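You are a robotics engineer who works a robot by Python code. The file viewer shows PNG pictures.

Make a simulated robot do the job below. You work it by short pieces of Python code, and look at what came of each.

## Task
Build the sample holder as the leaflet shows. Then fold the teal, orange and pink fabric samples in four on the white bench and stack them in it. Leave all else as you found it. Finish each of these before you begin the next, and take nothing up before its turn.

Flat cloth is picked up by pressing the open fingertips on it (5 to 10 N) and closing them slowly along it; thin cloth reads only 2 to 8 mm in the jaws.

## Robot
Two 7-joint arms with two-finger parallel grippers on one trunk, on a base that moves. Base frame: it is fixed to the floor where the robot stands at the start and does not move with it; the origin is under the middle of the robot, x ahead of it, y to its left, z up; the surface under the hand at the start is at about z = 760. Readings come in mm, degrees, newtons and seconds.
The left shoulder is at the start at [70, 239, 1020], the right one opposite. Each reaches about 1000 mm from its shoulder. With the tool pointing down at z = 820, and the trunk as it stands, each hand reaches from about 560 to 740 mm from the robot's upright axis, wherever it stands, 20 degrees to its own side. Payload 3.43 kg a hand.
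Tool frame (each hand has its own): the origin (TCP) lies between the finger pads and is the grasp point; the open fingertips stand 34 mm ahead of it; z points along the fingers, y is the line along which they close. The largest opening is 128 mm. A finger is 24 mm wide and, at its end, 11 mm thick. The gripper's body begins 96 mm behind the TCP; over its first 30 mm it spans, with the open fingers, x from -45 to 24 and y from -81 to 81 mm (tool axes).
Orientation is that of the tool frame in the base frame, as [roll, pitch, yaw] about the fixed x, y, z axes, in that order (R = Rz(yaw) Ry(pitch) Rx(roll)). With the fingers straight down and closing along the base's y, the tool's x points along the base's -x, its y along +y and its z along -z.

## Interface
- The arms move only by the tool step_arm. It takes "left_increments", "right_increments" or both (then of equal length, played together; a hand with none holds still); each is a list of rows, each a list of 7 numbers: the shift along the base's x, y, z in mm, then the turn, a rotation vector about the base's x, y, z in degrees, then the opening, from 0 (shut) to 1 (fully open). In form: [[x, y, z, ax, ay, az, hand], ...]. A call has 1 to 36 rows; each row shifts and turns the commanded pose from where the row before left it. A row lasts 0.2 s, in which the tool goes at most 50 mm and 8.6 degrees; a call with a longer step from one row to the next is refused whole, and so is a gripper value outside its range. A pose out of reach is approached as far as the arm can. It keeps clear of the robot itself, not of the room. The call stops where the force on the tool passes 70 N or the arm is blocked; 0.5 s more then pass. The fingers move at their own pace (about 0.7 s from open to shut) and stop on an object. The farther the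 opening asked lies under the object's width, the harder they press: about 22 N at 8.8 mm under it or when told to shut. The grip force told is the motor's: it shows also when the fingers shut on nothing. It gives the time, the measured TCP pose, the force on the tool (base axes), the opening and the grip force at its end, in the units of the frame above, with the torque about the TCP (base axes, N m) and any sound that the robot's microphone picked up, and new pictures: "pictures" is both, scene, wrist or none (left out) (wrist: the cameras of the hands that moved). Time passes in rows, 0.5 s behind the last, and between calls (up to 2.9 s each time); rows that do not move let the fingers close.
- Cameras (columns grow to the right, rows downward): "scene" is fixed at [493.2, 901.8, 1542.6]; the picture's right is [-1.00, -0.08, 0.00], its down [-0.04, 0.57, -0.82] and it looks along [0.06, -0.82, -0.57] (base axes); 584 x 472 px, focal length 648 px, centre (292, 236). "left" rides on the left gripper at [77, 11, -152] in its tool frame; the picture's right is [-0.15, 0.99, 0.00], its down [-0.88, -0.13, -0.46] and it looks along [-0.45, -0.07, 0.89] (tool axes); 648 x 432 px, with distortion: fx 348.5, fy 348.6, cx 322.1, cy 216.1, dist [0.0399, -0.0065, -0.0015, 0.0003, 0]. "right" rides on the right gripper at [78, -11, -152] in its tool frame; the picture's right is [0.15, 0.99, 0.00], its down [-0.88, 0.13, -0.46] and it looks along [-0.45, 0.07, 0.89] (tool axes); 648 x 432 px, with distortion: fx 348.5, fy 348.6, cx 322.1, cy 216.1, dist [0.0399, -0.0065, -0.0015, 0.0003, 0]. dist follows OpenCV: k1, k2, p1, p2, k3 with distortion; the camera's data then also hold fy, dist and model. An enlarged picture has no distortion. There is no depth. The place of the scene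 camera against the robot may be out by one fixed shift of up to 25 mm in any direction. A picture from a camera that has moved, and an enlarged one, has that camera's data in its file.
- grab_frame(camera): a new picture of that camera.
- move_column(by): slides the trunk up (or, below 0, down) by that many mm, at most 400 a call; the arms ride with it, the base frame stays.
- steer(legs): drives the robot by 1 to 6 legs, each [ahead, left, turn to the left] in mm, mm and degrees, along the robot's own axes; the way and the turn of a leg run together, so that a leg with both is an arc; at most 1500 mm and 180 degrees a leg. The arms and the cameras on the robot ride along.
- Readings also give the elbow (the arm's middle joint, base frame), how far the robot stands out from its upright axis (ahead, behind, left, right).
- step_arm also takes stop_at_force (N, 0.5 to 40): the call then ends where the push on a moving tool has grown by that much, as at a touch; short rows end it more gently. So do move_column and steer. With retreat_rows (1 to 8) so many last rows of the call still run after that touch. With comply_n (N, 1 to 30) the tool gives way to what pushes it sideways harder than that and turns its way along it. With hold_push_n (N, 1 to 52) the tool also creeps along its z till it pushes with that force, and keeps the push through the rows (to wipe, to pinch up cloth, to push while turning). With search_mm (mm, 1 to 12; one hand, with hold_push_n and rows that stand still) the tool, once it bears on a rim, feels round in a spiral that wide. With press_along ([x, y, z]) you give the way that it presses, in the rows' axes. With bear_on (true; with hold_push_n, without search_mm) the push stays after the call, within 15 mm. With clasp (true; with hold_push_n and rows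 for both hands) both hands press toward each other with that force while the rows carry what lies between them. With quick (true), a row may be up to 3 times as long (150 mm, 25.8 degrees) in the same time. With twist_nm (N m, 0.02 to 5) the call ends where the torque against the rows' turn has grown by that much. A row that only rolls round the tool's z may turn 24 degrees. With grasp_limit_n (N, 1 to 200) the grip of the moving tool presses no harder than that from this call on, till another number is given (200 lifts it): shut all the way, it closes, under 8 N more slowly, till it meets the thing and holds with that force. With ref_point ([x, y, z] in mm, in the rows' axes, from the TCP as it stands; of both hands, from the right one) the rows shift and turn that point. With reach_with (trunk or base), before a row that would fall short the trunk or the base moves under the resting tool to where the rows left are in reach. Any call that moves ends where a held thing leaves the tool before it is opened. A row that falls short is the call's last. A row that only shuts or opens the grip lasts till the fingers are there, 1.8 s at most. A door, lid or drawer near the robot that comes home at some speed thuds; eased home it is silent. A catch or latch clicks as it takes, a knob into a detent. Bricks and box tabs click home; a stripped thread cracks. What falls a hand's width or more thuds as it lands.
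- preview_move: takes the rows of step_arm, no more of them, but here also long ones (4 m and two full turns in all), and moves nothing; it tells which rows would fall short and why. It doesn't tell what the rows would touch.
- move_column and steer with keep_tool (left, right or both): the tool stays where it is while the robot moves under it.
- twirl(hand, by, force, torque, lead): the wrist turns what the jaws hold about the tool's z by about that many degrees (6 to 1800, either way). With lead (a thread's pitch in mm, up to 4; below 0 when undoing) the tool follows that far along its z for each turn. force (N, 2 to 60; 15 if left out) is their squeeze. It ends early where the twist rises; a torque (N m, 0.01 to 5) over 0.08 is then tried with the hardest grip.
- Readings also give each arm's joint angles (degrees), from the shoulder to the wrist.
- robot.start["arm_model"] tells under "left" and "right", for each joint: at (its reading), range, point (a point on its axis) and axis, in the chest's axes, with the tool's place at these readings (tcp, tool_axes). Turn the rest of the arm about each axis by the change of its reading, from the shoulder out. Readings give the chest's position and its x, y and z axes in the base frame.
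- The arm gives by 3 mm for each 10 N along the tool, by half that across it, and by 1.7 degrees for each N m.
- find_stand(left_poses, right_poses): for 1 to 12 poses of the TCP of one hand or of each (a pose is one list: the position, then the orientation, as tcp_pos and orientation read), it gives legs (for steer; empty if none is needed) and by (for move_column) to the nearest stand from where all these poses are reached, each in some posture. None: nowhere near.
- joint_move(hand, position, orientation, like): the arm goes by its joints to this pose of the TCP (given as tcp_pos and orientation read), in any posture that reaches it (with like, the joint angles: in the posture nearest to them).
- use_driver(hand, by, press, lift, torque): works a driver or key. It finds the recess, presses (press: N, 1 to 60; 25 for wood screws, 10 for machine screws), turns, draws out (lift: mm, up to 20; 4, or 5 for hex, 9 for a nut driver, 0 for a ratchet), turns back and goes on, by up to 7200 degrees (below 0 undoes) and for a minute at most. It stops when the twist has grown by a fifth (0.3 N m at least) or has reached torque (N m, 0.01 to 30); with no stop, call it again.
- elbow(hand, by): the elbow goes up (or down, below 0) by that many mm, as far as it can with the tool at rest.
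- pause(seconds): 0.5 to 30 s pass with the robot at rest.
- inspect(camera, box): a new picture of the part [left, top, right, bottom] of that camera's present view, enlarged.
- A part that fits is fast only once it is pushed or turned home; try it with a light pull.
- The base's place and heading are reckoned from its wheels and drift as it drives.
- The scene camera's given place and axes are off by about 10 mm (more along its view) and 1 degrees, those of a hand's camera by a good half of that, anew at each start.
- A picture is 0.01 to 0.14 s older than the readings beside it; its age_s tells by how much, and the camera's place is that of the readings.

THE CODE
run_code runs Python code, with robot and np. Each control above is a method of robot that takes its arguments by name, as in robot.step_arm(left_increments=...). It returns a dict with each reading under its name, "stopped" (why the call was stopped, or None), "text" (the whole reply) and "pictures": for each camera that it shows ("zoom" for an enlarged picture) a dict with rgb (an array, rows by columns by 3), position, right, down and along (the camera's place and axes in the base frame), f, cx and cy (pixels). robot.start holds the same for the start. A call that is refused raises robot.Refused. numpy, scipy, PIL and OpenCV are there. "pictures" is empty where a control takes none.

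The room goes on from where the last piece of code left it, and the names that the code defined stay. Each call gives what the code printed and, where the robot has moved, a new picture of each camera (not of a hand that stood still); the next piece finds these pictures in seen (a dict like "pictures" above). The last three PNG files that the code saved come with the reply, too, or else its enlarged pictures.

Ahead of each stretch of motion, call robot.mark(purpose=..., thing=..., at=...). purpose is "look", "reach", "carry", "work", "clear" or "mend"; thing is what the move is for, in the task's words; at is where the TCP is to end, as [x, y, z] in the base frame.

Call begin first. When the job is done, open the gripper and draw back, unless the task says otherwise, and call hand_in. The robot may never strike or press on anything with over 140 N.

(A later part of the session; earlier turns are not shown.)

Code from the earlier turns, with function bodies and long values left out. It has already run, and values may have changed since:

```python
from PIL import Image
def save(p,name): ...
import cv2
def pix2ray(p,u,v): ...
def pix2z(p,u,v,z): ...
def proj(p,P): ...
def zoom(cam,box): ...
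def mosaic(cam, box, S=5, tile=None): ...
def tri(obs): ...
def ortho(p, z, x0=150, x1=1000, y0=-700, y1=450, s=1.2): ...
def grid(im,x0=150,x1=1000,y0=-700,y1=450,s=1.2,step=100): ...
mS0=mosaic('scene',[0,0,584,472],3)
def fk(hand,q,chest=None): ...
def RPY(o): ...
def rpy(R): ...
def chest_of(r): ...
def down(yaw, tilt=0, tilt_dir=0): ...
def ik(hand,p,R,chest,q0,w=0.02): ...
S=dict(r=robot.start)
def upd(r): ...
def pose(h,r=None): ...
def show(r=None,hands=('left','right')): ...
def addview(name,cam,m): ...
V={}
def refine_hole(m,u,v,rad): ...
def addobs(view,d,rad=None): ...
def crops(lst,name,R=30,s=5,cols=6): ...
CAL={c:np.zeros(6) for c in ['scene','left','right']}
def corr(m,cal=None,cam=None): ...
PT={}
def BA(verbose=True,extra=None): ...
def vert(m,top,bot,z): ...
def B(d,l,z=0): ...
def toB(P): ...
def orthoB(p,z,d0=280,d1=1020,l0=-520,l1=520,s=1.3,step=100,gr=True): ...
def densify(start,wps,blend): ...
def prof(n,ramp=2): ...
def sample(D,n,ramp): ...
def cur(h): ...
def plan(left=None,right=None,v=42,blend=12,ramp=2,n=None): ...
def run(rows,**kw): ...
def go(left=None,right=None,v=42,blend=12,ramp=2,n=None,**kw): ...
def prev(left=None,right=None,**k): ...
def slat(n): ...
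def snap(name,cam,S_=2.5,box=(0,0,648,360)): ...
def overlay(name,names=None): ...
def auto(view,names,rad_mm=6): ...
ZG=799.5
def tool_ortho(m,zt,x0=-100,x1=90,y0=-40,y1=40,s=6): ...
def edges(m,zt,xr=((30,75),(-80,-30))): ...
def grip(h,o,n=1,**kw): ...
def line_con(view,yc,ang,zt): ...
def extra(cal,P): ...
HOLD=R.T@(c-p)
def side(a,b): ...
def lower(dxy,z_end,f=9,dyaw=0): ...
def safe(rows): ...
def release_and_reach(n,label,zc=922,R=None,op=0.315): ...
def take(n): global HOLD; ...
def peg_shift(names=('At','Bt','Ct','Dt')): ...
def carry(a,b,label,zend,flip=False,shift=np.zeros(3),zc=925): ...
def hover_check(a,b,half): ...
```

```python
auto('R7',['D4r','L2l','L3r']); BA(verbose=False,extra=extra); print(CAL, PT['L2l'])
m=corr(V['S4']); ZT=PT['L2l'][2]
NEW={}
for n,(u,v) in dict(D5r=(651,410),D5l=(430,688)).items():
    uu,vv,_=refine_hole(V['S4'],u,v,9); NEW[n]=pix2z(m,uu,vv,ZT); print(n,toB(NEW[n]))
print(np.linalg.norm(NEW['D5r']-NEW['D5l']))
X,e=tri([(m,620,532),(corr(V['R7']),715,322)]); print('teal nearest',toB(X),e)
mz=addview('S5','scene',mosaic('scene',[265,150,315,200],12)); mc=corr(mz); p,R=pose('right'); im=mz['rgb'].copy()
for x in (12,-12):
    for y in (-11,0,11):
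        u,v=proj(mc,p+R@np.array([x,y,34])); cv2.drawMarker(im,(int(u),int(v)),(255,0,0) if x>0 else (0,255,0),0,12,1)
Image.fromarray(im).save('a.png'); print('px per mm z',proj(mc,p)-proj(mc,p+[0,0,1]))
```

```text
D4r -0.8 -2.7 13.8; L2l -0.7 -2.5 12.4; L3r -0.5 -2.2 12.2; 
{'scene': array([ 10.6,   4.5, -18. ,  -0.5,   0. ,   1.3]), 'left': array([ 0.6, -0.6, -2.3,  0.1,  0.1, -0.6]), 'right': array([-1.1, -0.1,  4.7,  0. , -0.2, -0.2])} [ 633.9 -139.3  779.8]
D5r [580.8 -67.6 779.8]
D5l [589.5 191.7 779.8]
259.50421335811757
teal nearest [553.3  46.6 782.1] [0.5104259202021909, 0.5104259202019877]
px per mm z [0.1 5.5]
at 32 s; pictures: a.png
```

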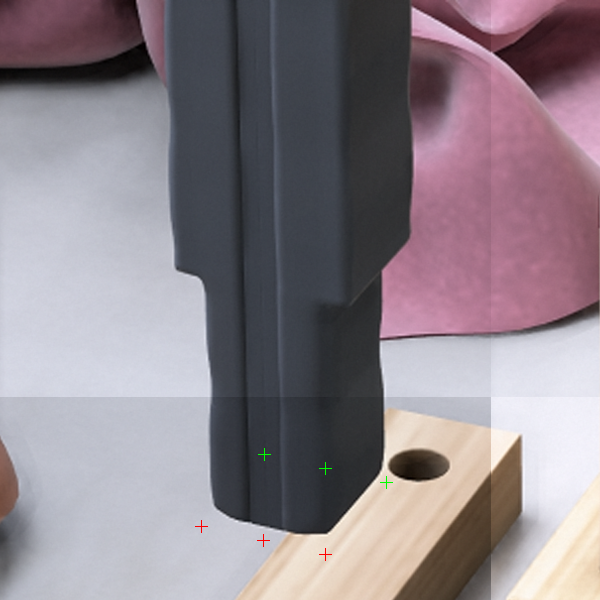

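```python
PT.update(NEW); ZG=796.5
c,yaw=slat('D5'); g=c+down(yaw)[:,0]*6
robot.mark(purpose='mend',thing='second dark slat, which fell on the bench',at=[float(g[0]),float(g[1]),ZG])
rows=plan(right=[([g[0],g[1],885],down(yaw),0.3),([g[0],g[1],ZG],None,0.3)],v=28,blend=8); rows['right'][:,6]=0.3
run(rows); show(hands=['right']); print(g,yaw)
save(snap('R8','right'),'a.png')
```

```text
t 33.9 stopped None chest z 1444.8
  right [573.3, -131.2, 796.3] [179.8, -0.4, 68.4] F [0.4, 0.3, 0.0] T [-0.04, 0.06, 0.0] open 38.0 grip 0.1 q [48.5, 22.5, -86.2, 73.2, -124.8, 67.6, -12.0] el [377.0, -373.0, 1176.0]
[ 574.4 -131.2  779.8] 68.5791728108591
at 34 s; pictures: scene, right, a.png
```

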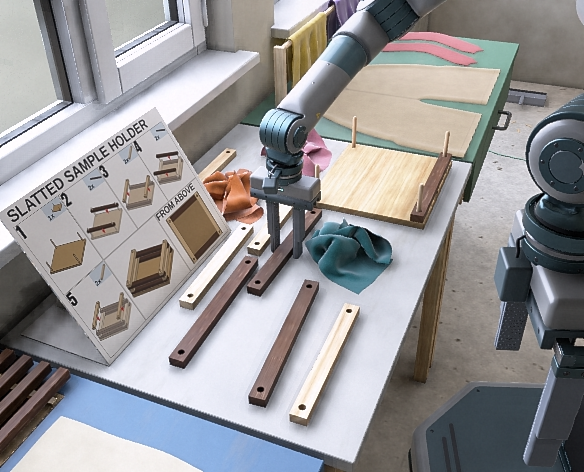

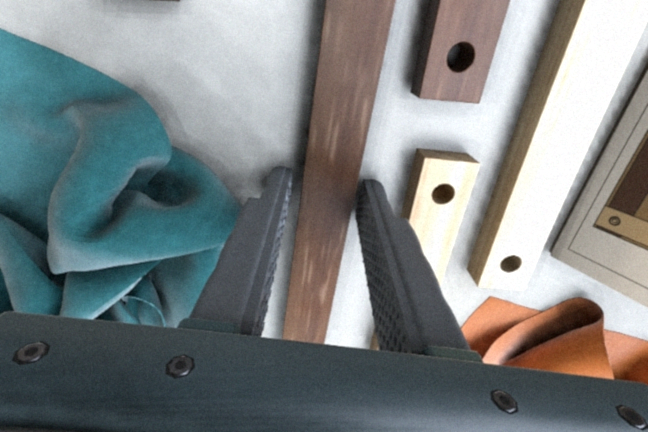

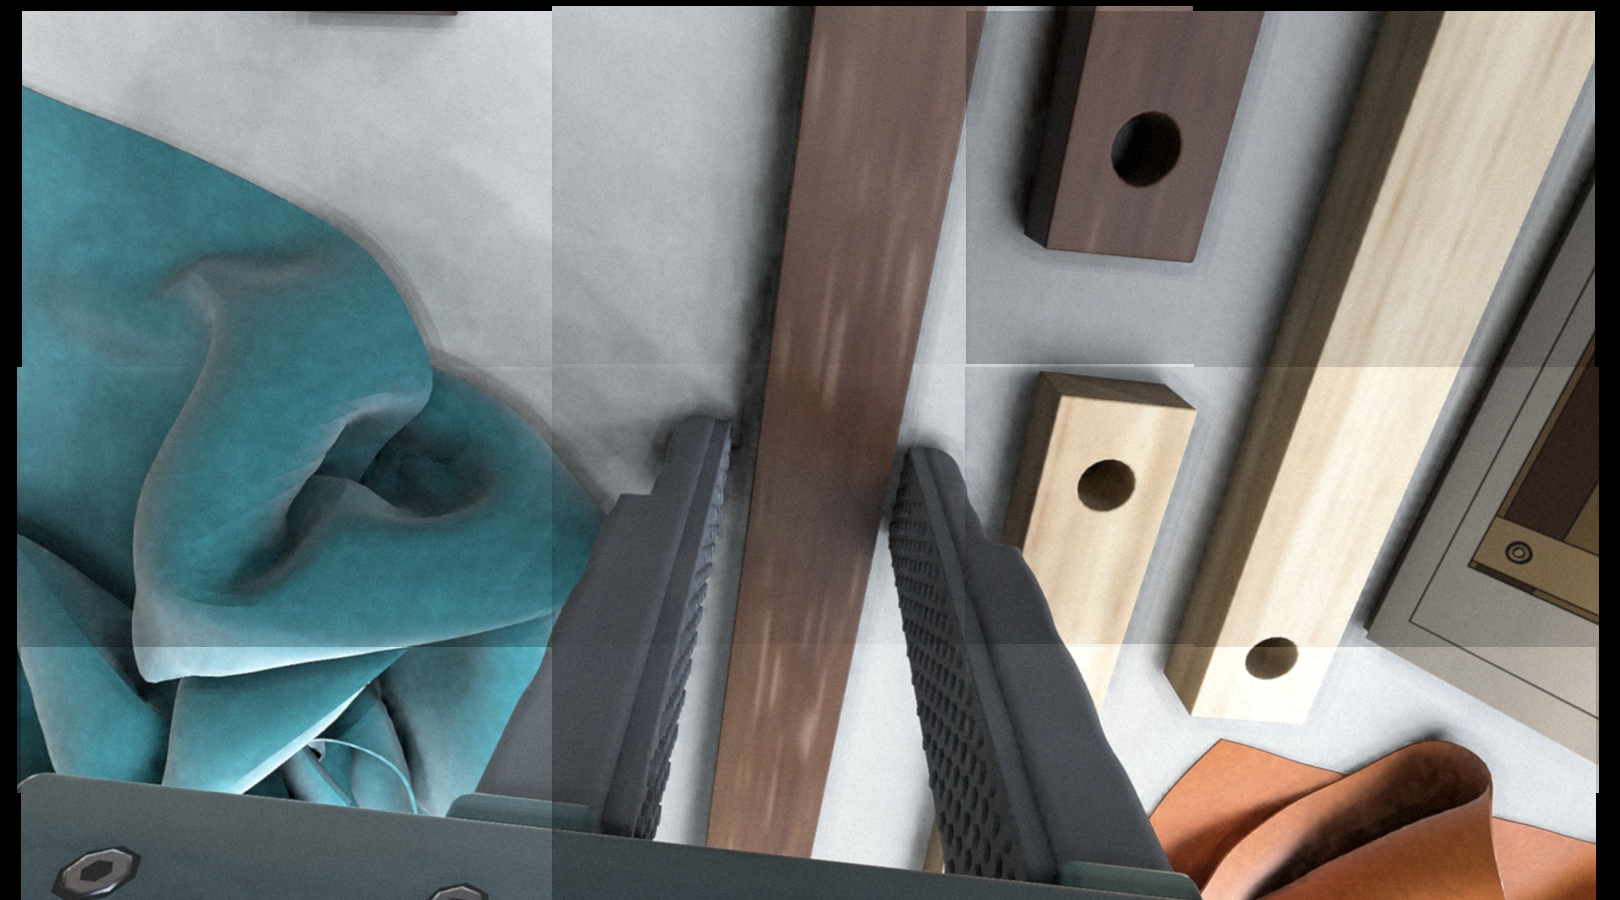

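```python
def carry(a,b,label,zend,flip=False,shift=np.zeros(3),zc=920,v=30):
    t,ty=side(a,b); ty+=180*flip; Rt=down(ty); tp=t+shift-Rt@np.array([HOLD[0],0,0]); tp[2]=PT['At'][2]+HOLD[2]+18+6
    p,R=pose('right')
    rows=plan(right=[([p[0],p[1],zc],None,None),([tp[0],tp[1],zc],Rt,None),(tp,None,None)],v=v,blend=14,ramp=3)
    if not safe(rows): return None
    robot.mark(purpose='carry',thing=label,at=[float(tp[0]),float(tp[1]),float(zend)])
    run(rows); show(hands=['right']); print('target',tp,ty); return tp
take('D5')
tp=carry('Ct','Bt','second dark slat onto the rear dowels',814.5)
hover_check('Ct','Bt',129.8)
```

```text
edges y [-12.8  14.5] centre 0.84 angles [-0.19, -0.15]
HOLD [-5.7  0.9 16.3] open 27.4
edges y [-13.7  13.8] centre 0.04 angles [0.03, -0.16]
t 39.3 stopped None chest z 1445.3
  right [477.5, -436.4, 904.5] [-179.8, 0.3, 71.0] F [0.3, -0.4, -0.8] T [0.08, 0.04, 0.01] open 27.4 grip 21.8 q [48.8, 63.9, -84.0, 100.5, -115.1, 63.7, -29.2] el [236.0, -610.0, 1305.0]
target [ 477.1 -437.   903.8] 70.73754837365905
Bt kin [-0.4  0.9] seen [-0.9  3.2] dia 11.6
Ct kin [0.8 0.3] seen [ 1.9 -0.1] dia 11.6
at 39 s; pictures: scene, right, a.png
```

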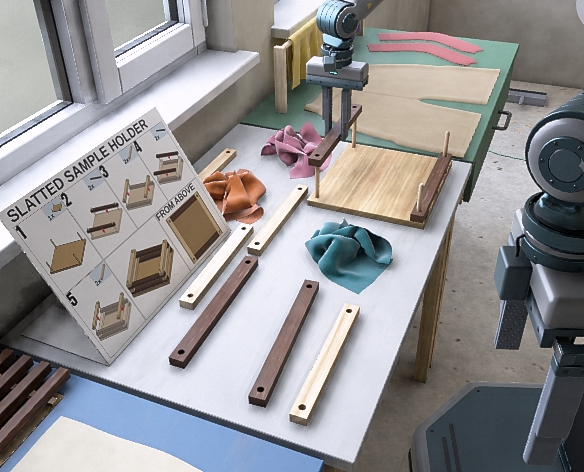

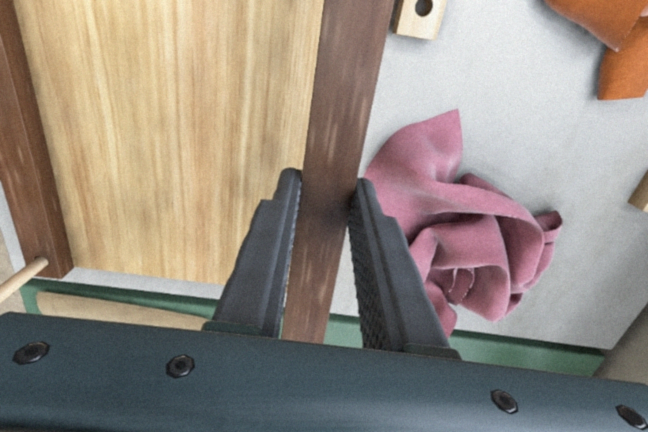

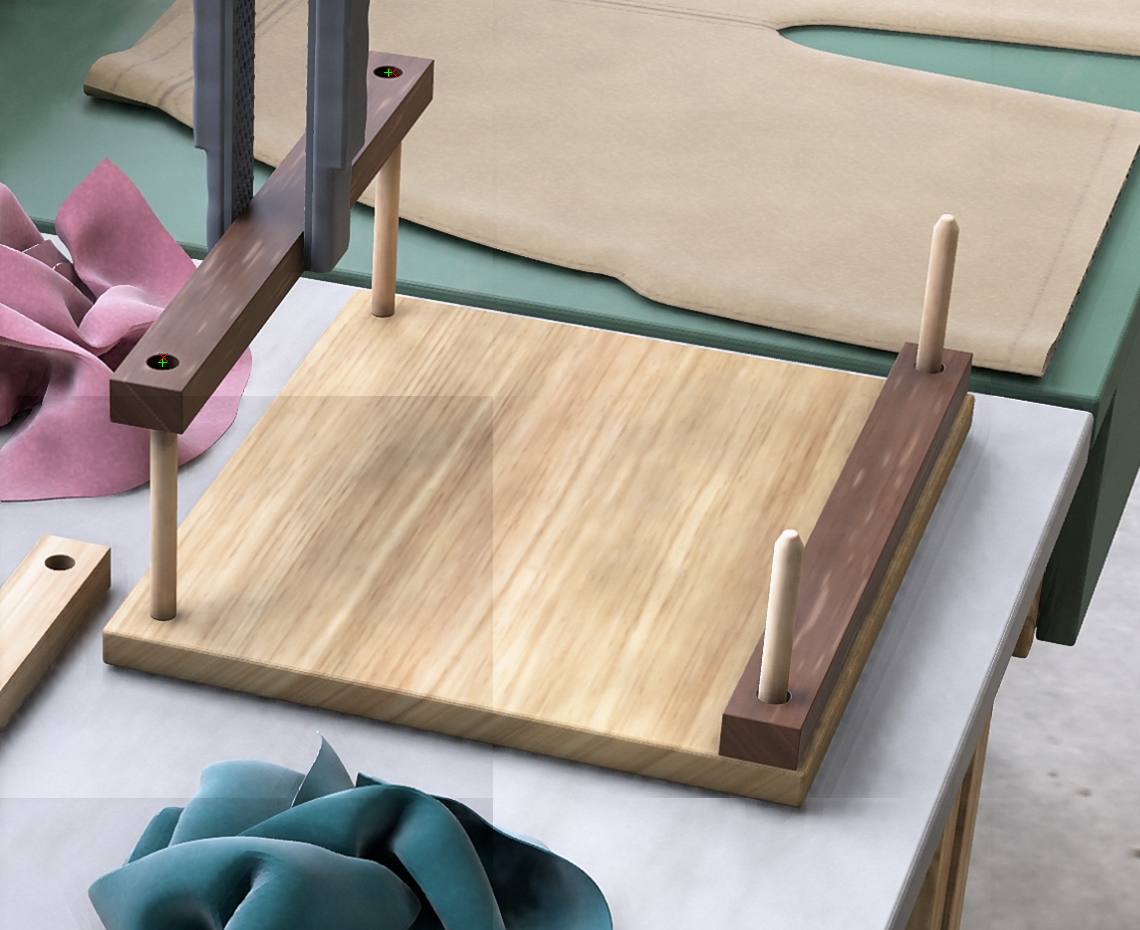

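```python
r=lower(B(-0.4,-1.1),812.5,dyaw=-0.5); show(hands=['right'])
def holder_pic():
    m=addview('S','scene',mosaic('scene',[290,95,480,250],5)); save(m,'a.png')
holder_pic(); peg_shift()
```

```text
t 43.4 stopped None chest z 1445.4
  right [477.1, -437.0, 814.0] [179.9, 0.0, 70.5] F [-0.7, -0.5, 3.0] T [-0.02, -0.1, -0.06] open 27.4 grip 22.0 q [42.5, 57.1, -85.0, 88.1, -117.8, 55.0, -31.8] el [247.0, -582.0, 1256.0]
At [-0.1 -0. ] 0.98; Bt [ 0. -0.] 1.0; Ct [ -6.3 -14.1] 0.66; Dt [0.1 0.1] 0.98;
at 43 s; pictures: scene, right, a.png
```

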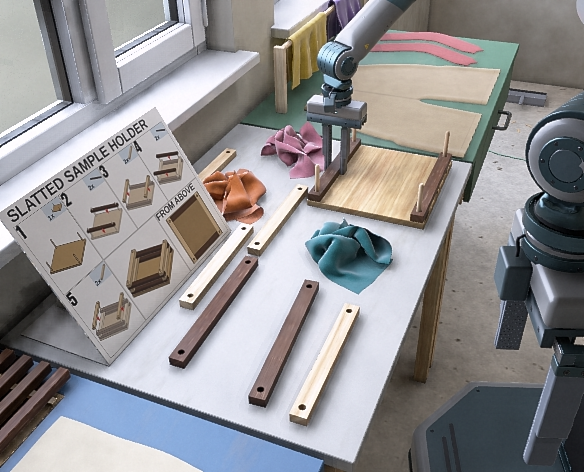

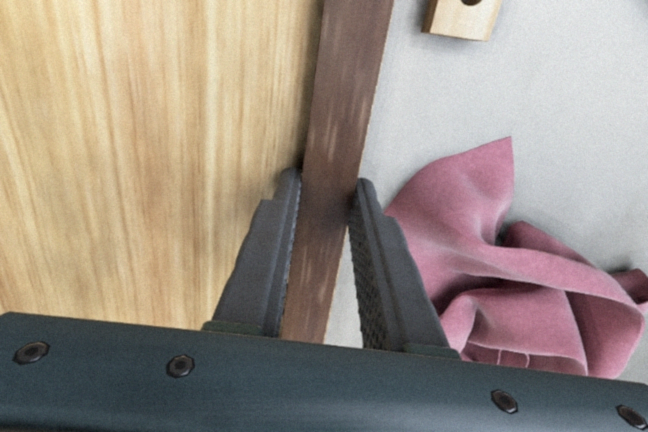

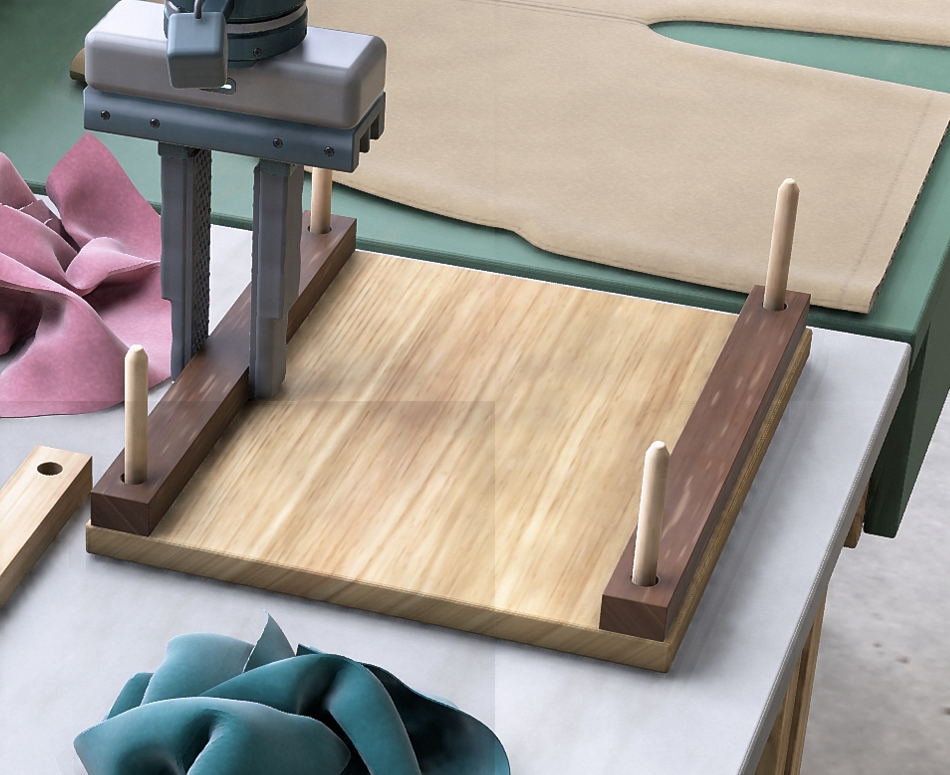

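```python
def fetch(n,label,a,b,zend,half,flip=False):
    if not release_and_reach(n,label): return
    if S['r']['stopped']: return
    take(n)
    if not 25<S['r']['right_opening']<30: print('bad grip'); return
    tp=carry(a,b,label+' onto the dowels',zend,flip=flip)
    if tp is not None and not S['r']['stopped']: hover_check(a,b,half)
fetch('L2','first light slat','Dt','Ct',832,114.8)
```

```text
t 47.9 stopped None chest z 1445.7
  right [596.1, -247.4, 795.0] [-179.7, 0.3, 70.9] F [-0.9, 0.1, 1.0] T [-0.08, -0.1, 0.0] open 40.3 grip 0.0 q [48.6, 30.8, -83.7, 69.4, -119.3, 64.3, -27.4] el [361.0, -431.0, 1195.0]
target [ 596.2 -247.6  779.8] 70.81310098400326
edges y [-13.7  14. ] centre 0.16 angles [0.0, 0.16]
HOLD [ 0.1 -0.1 15.1] open 27.3
edges y [-13.9  13.8] centre -0.06 angles [0.04, 0.15]
t 53.8 stopped None chest z 1445.1
  right [324.0, -527.5, 902.4] [180.0, 0.0, -18.9] F [-0.5, -0.6, -1.0] T [0.07, -0.08, -0.01] open 27.3 grip 22.4 q [26.2, 82.7, -75.3, 111.6, -120.5, 49.1, 58.4] el [115.0, -660.0, 1372.0]
target [ 324.2 -527.2  902.5] -19.041178057678476
Ct kin [ 0.2 -0.1] seen [ 1.5 -0.9] dia 11.4
Dt kin [-0.5 -0.6] seen [0.3 1.2] dia 11.8
at 54 s; pictures: scene, right, a.png
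```

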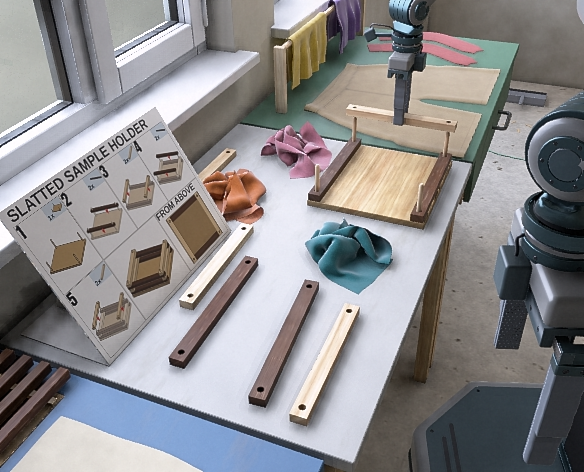

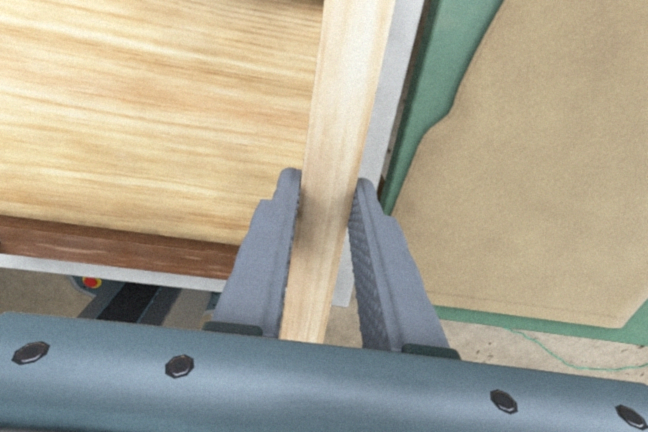

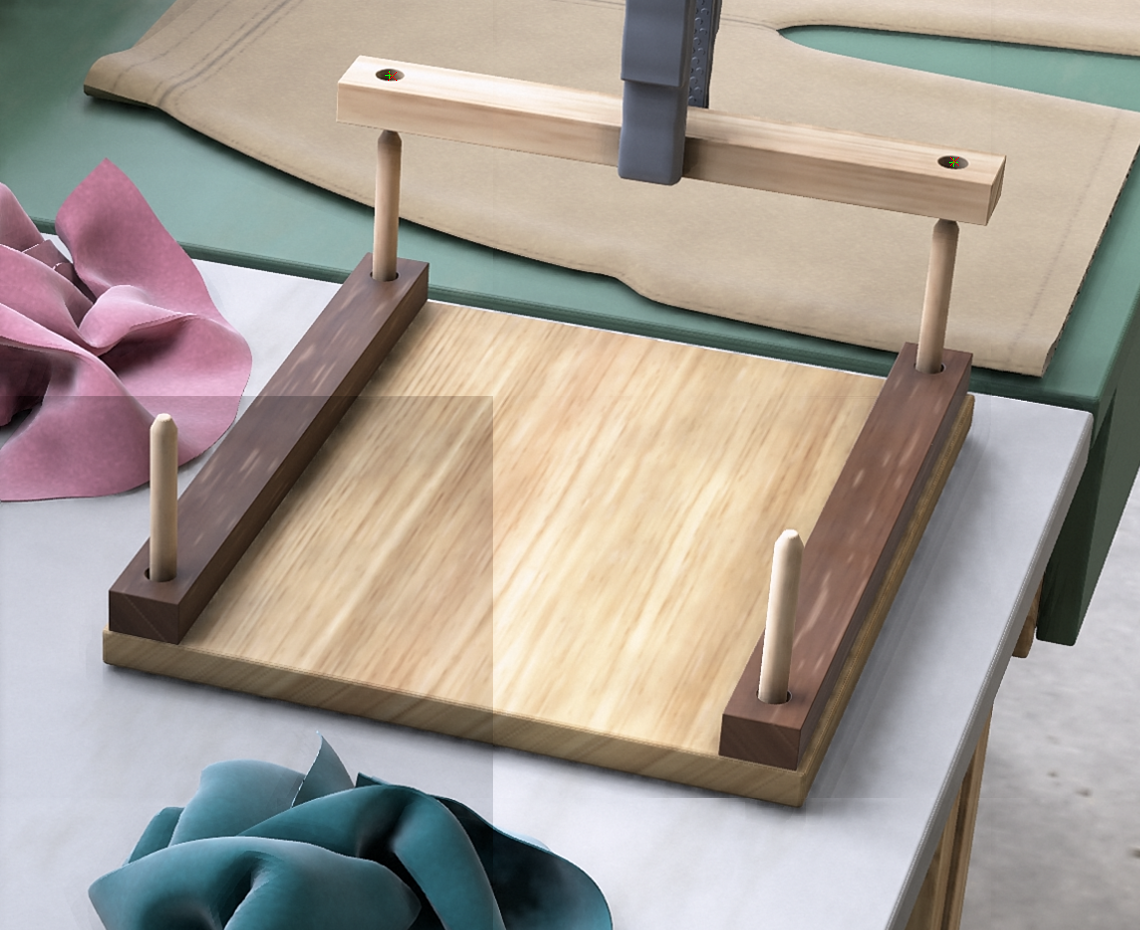

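```python
def seat_z(layer): return 779.8+18*layer+HOLD[2]
r=lower(B(-0.8,0.0),seat_z(2)-1.8); show(hands=['right']); print(seat_z(2))
holder_pic(); peg_shift()
```

```text
t 57.4 stopped None chest z 1445.3
  right [322.8, -527.3, 830.5] [-179.9, 0.0, -18.9] F [-0.4, -0.1, 4.2] T [0.08, -0.01, 0.05] open 27.3 grip 21.5 q [22.6, 75.4, -76.4, 101.7, -123.4, 44.2, 57.5] el [130.0, -646.0, 1320.0]
830.8505861479834
At [-0.2  0.2] 0.97; Bt [ 0. -0.] 1.0; Ct [0. 0.] 1.0; Dt [ 0.2 -0.3] 0.97;
at 57 s; pictures: scene, right, a.png
```

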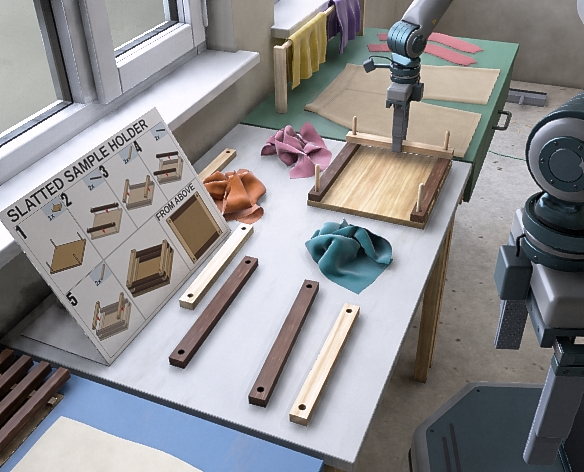

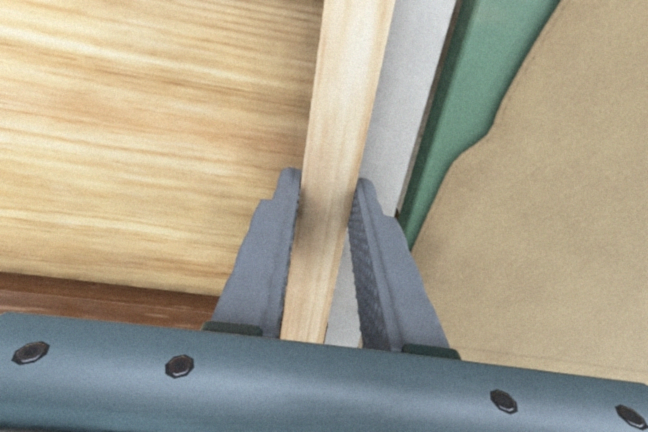

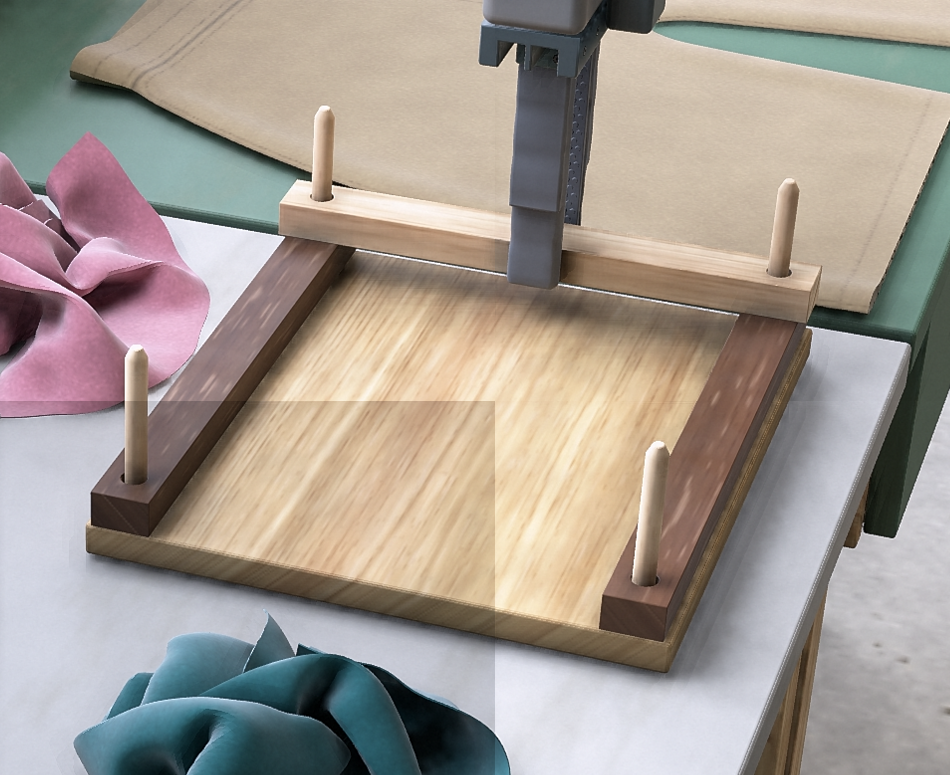

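```python
fetch('L1','second light slat','At','Bt',832,114.8)
```

```text
t 63.9 stopped None chest z 1445.2
  right [486.1, 167.9, 794.8] [-180.0, 0.0, 71.1] F [-0.2, 0.7, 3.1] T [-0.17, -0.02, -0.01] open 40.1 grip 0.1 q [46.7, -10.9, -93.3, 54.5, -129.3, 71.2, 2.3] el [370.0, -127.0, 1160.0]
target [485.3 166.  779.9] 71.73754329355066
edges y [-14.2  13.4] centre -0.41 angles [-0.65, -0.58]
HOLD [-2.2 -0.2 15.1] open 27.3
edges y [-13.6  13.9] centre 0.16 angles [-0.33, -0.26]
t 71.0 stopped None chest z 1445.3
  right [411.4, -284.4, 902.0] [-180.0, -0.2, -19.4] F [-0.1, 0.4, -0.7] T [-0.07, -0.04, 0.02] open 27.3 grip 21.5 q [29.5, 52.2, -65.5, 117.6, -132.5, 82.6, 79.6] el [223.0, -560.0, 1204.0]
target [ 411.6 -283.1  902.6] -19.177643925860043
Bt kin [ 0.4 -1.7] seen [ 1.4 -0.3] dia 11.6
At kin [ 0.3 -0.9] seen [ 1.7 -0.7] dia 11.8
at 71 s; pictures: scene, right, a.png
```

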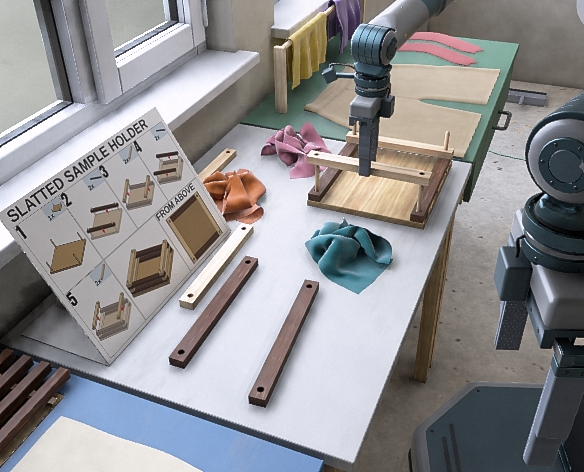

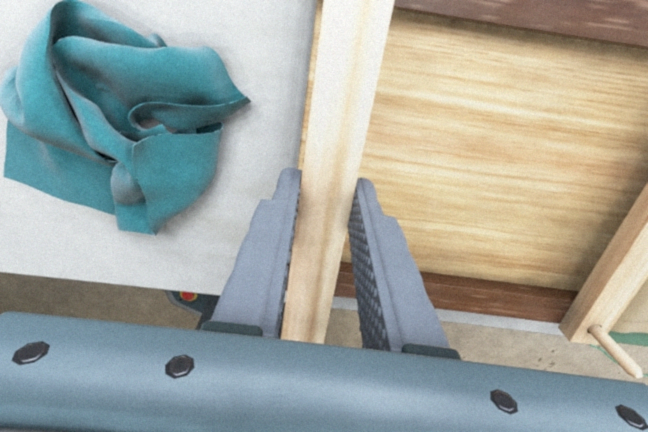

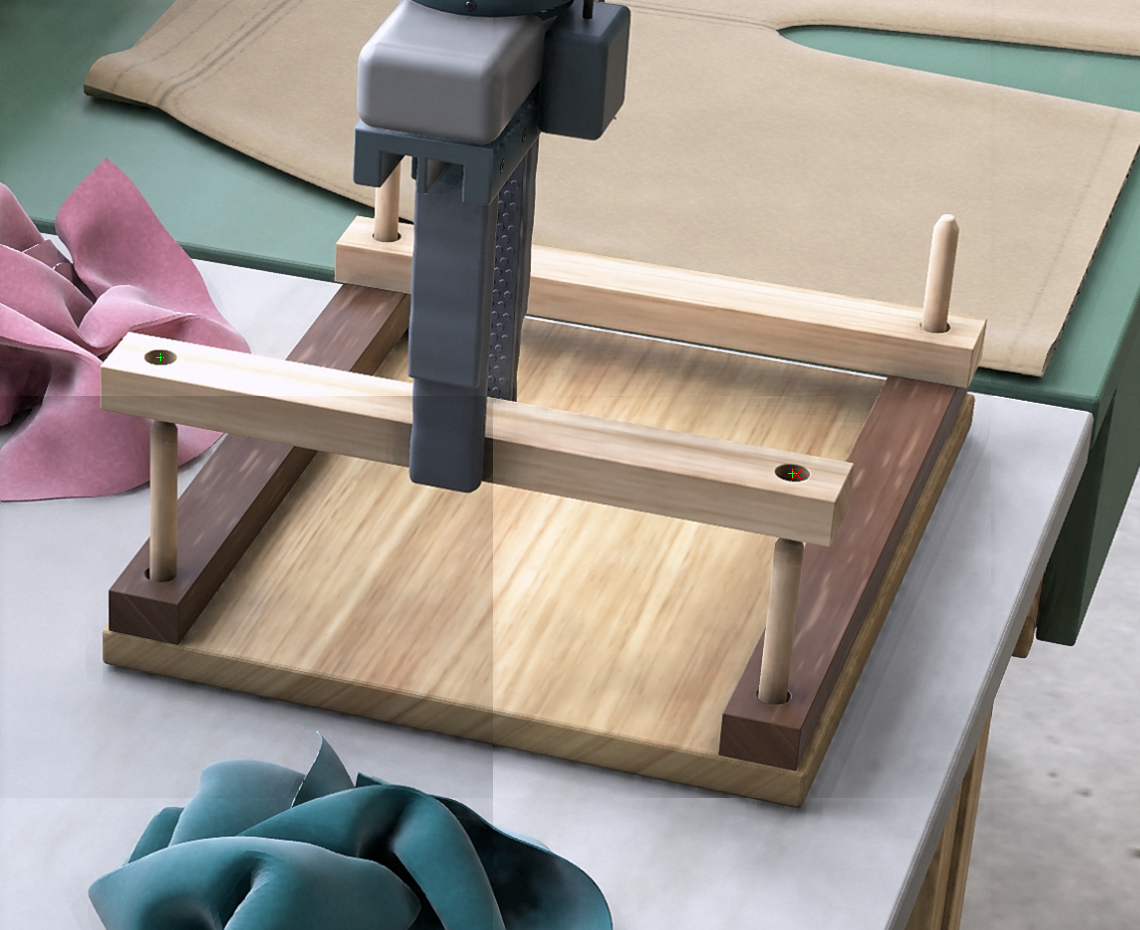

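```python
r=lower(B(-1.4,0.8),seat_z(2)-1.8); show(hands=['right']); print(seat_z(2))
holder_pic(); peg_shift()
m=mosaic('scene',[295,205,405,305],5); Image.fromarray(np.hstack([m['rgb'],cv2.resize(V['S4']['rgb'][380:780,580:1020],(550,500))])).save('b.png')
```

```text
t 74.6 stopped None chest z 1446.3
  right [410.3, -281.8, 830.9] [-180.0, -0.1, -19.4] F [-1.4, -0.5, 3.0] T [0.1, -0.03, 0.0] open 27.3 grip 22.7 q [26.4, 48.4, -68.4, 107.7, -137.0, 75.0, 76.9] el [217.0, -540.0, 1177.0]
830.9343999276781
At [ 0.2 -0.2] 0.98; Bt [ 0. -0.] 1.0; Ct [-6.6 23.4] 0.67; Dt [-0.  0.] 0.99;
at 75 s; pictures: scene, right, a.png, b.png
```

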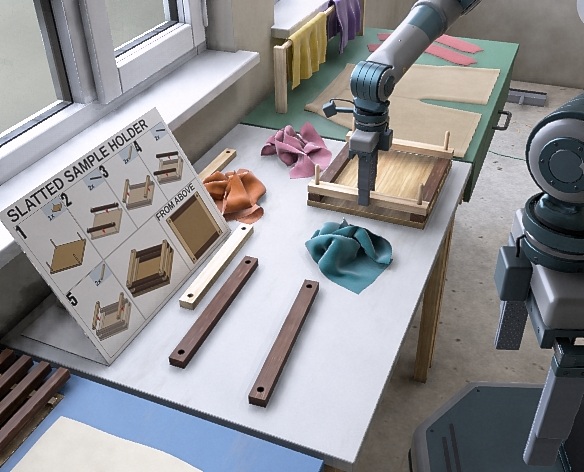

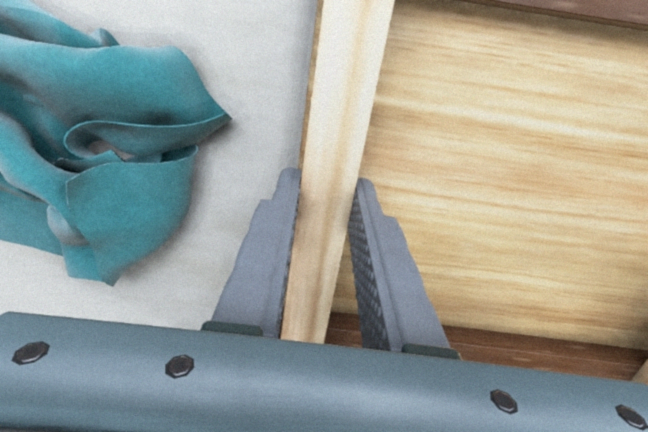

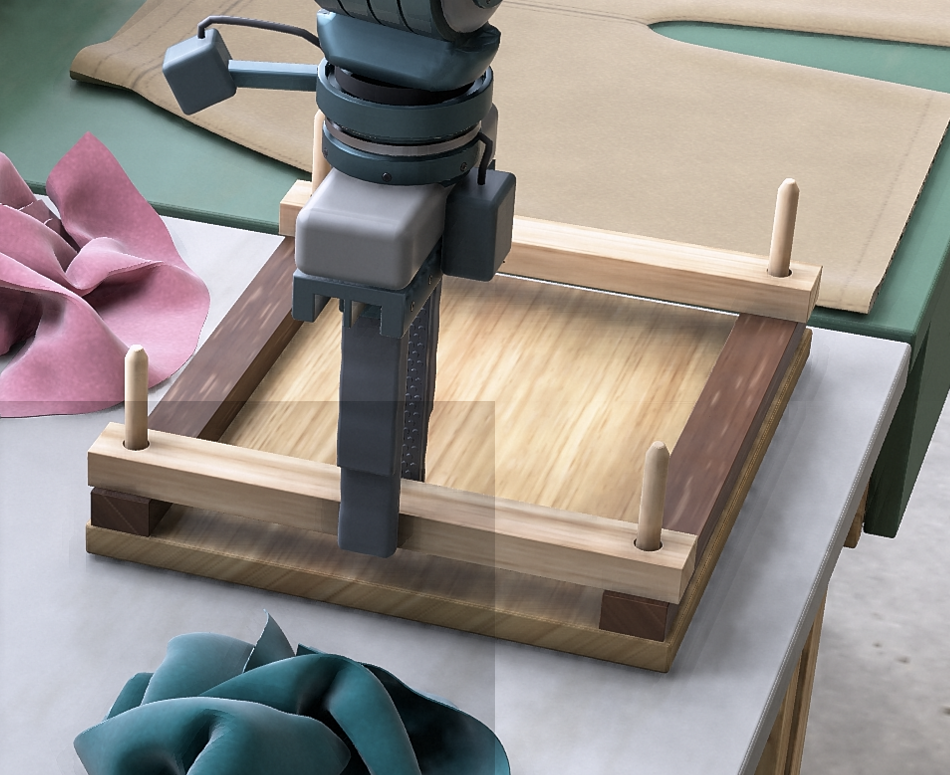

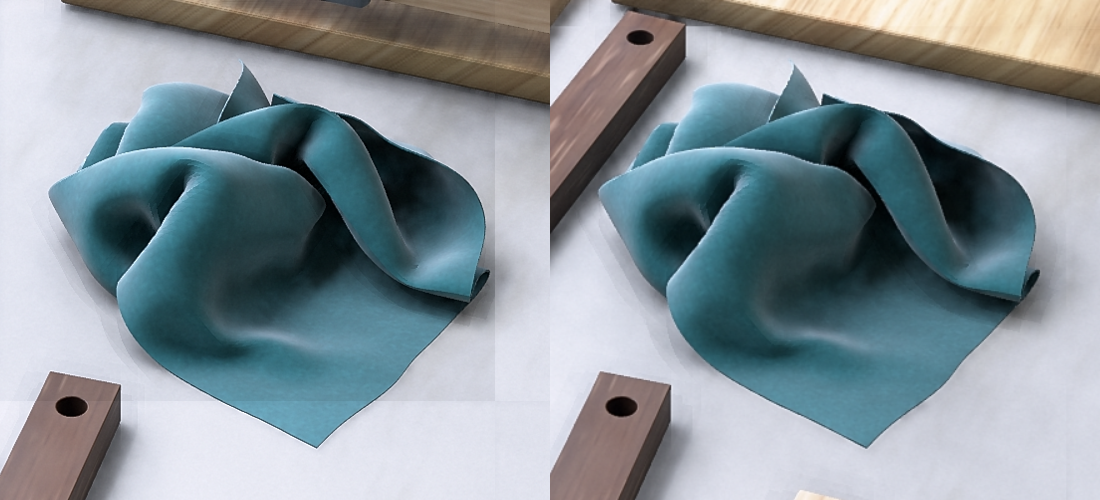

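```python
fetch('D2','third dark slat','Dt','At',850,129.8)
```

```text
t 80.2 stopped None chest z 1445.7
  right [555.0, 117.0, 795.4] [-180.0, -0.1, 75.5] F [0.5, 0.9, 0.3] T [-0.15, 0.11, 0.01] open 40.3 grip 0.1 q [49.6, -8.1, -90.4, 48.0, -125.0, 68.3, -12.5] el [389.0, -147.0, 1174.0]
target [554.9 117.7 779.9] 75.55174570187778
edges y [-14.   13.4] centre -0.32 angles [-0.04, -0.01]
HOLD [ 0.9 -0.6 15.4] open 27.4
edges y [-13.5  13.9] centre 0.22 angles [-0.01, 0.01]
t 87.4 stopped None chest z 1445.3
  right [258.4, -367.4, 903.5] [-179.9, 0.0, 71.0] F [0.0, 1.0, -0.6] T [-0.18, 0.01, 0.01] open 27.4 grip 22.1 q [37.7, 72.8, -97.3, 131.9, -144.9, 62.6, 3.5] el [163.0, -639.0, 1319.0]
target [ 258.4 -368.1  902.9] 70.88801135823086
At kin [-0.5  0.7] seen [0.4 2. ] dia 11.9
Dt kin [-0.   0.7] seen [ 2.3 -0.2] dia 15.3
at 87 s; pictures: scene, right, a.png
```

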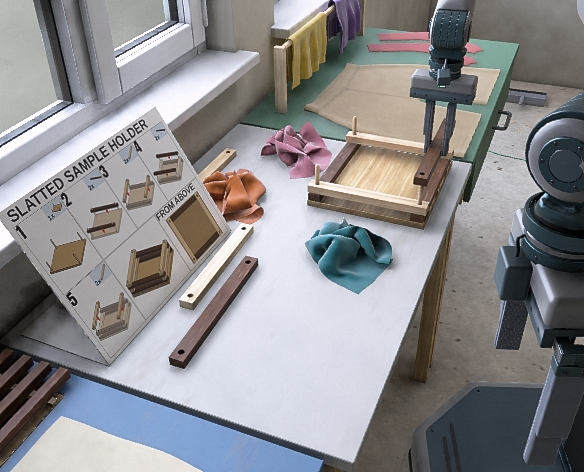

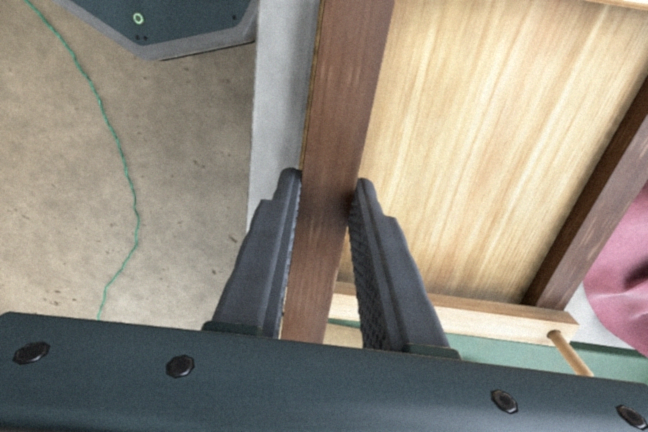

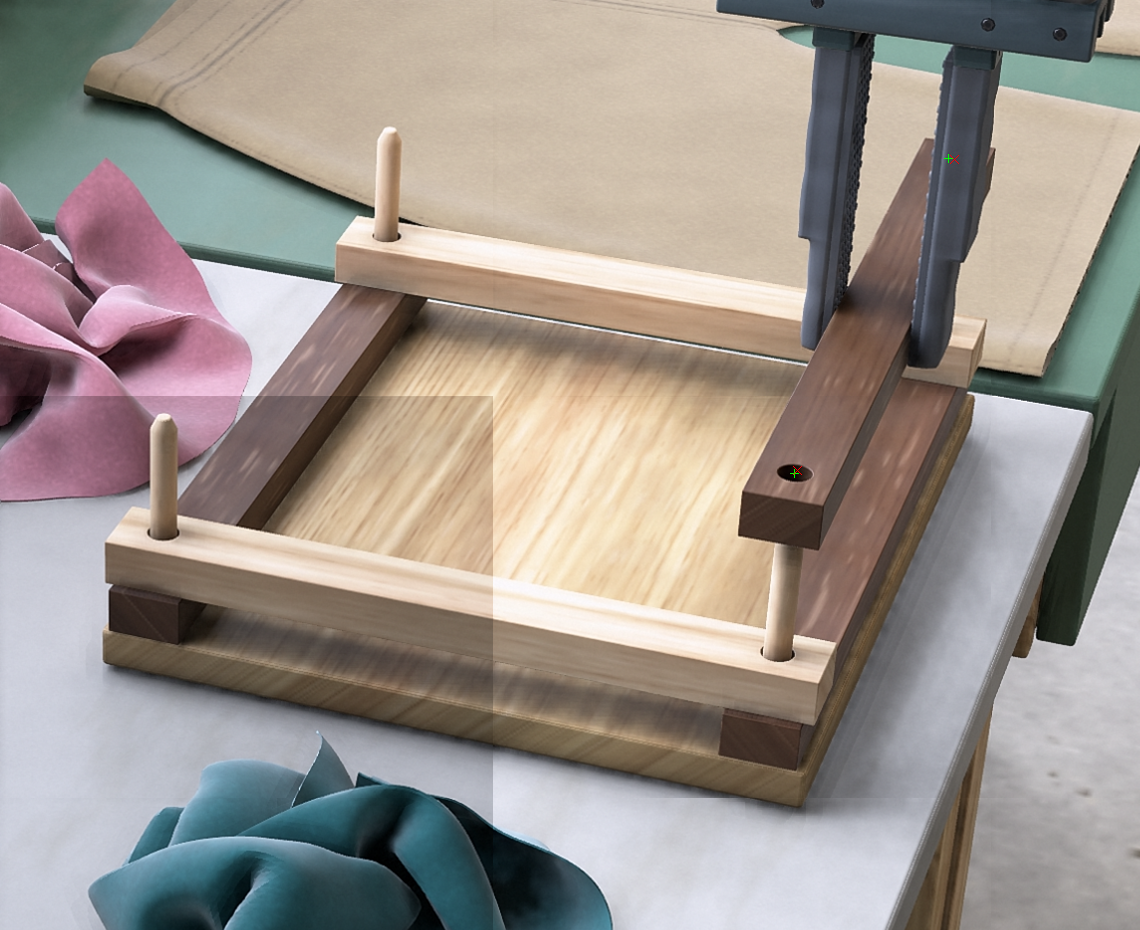

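```python
r=lower(B(-0.6,-0.9),seat_z(3)-1.8); show(hands=['right']); print(seat_z(3))
holder_pic(); peg_shift()
s0=dict(mS0); s0['cam']='scene'; s0=corr(s0); L1c=corr(V['L1']); R1c=corr(V['R1'])
for n,o in dict(leaf_TL=[(s0,0,633),(L1c,1123,805)],leaf_4=[(s0,408,442),(L1c,590,690)],leaf_1=[(s0,58,695),(L1c,1102,783)],leaf_BR=[(corr(V['S1']),326,486),(L1c,540,333),(R1c,950,641)],leaf_tab=[(s0,591,588),(L1c,578,360)],leaf_tab2=[(s0,509,663),(L1c,696,491)]).items():
    X,e=tri(o); print(n,toB(X),np.round(e,1))
addview('S6','scene',mosaic('scene',[0,0,300,380],3)); save(V['S6'],'b.png')
```

```text
t 90.1 stopped None chest z 1445.4
  right [257.4, -367.7, 849.0] [-179.9, 0.0, 71.0] F [0.3, -1.7, 4.3] T [-0.14, 0.1, -0.03] open 27.4 grip 22.6 q [33.6, 68.4, -97.7, 123.9, -148.4, 58.1, 4.1] el [170.0, -626.0, 1287.0]
849.2102737367916
At [-0.1  1.6] 0.82; Bt [ 0. -0.] 0.99; Ct [0. 0.] 1.0; Dt [ 11.4 -17.1] 0.71; 
leaf_TL [ 862.5  454.6 1022.1] [14.2 14.2]
leaf_4 [854.8 142.5 987.9] [0. 0.]
leaf_1 [857.5 447.4 991.2] [0.8 0.8]
leaf_BR [723.1  44.8 766.5] [1.3 0.2 1.1]
leaf_tab [724.  108.5 887.2] [26.6 26.6]
leaf_tab2 [778.6 176.7 861.5] [0.1 0.1]
at 90 s; pictures: scene, right, a.png, b.png
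```

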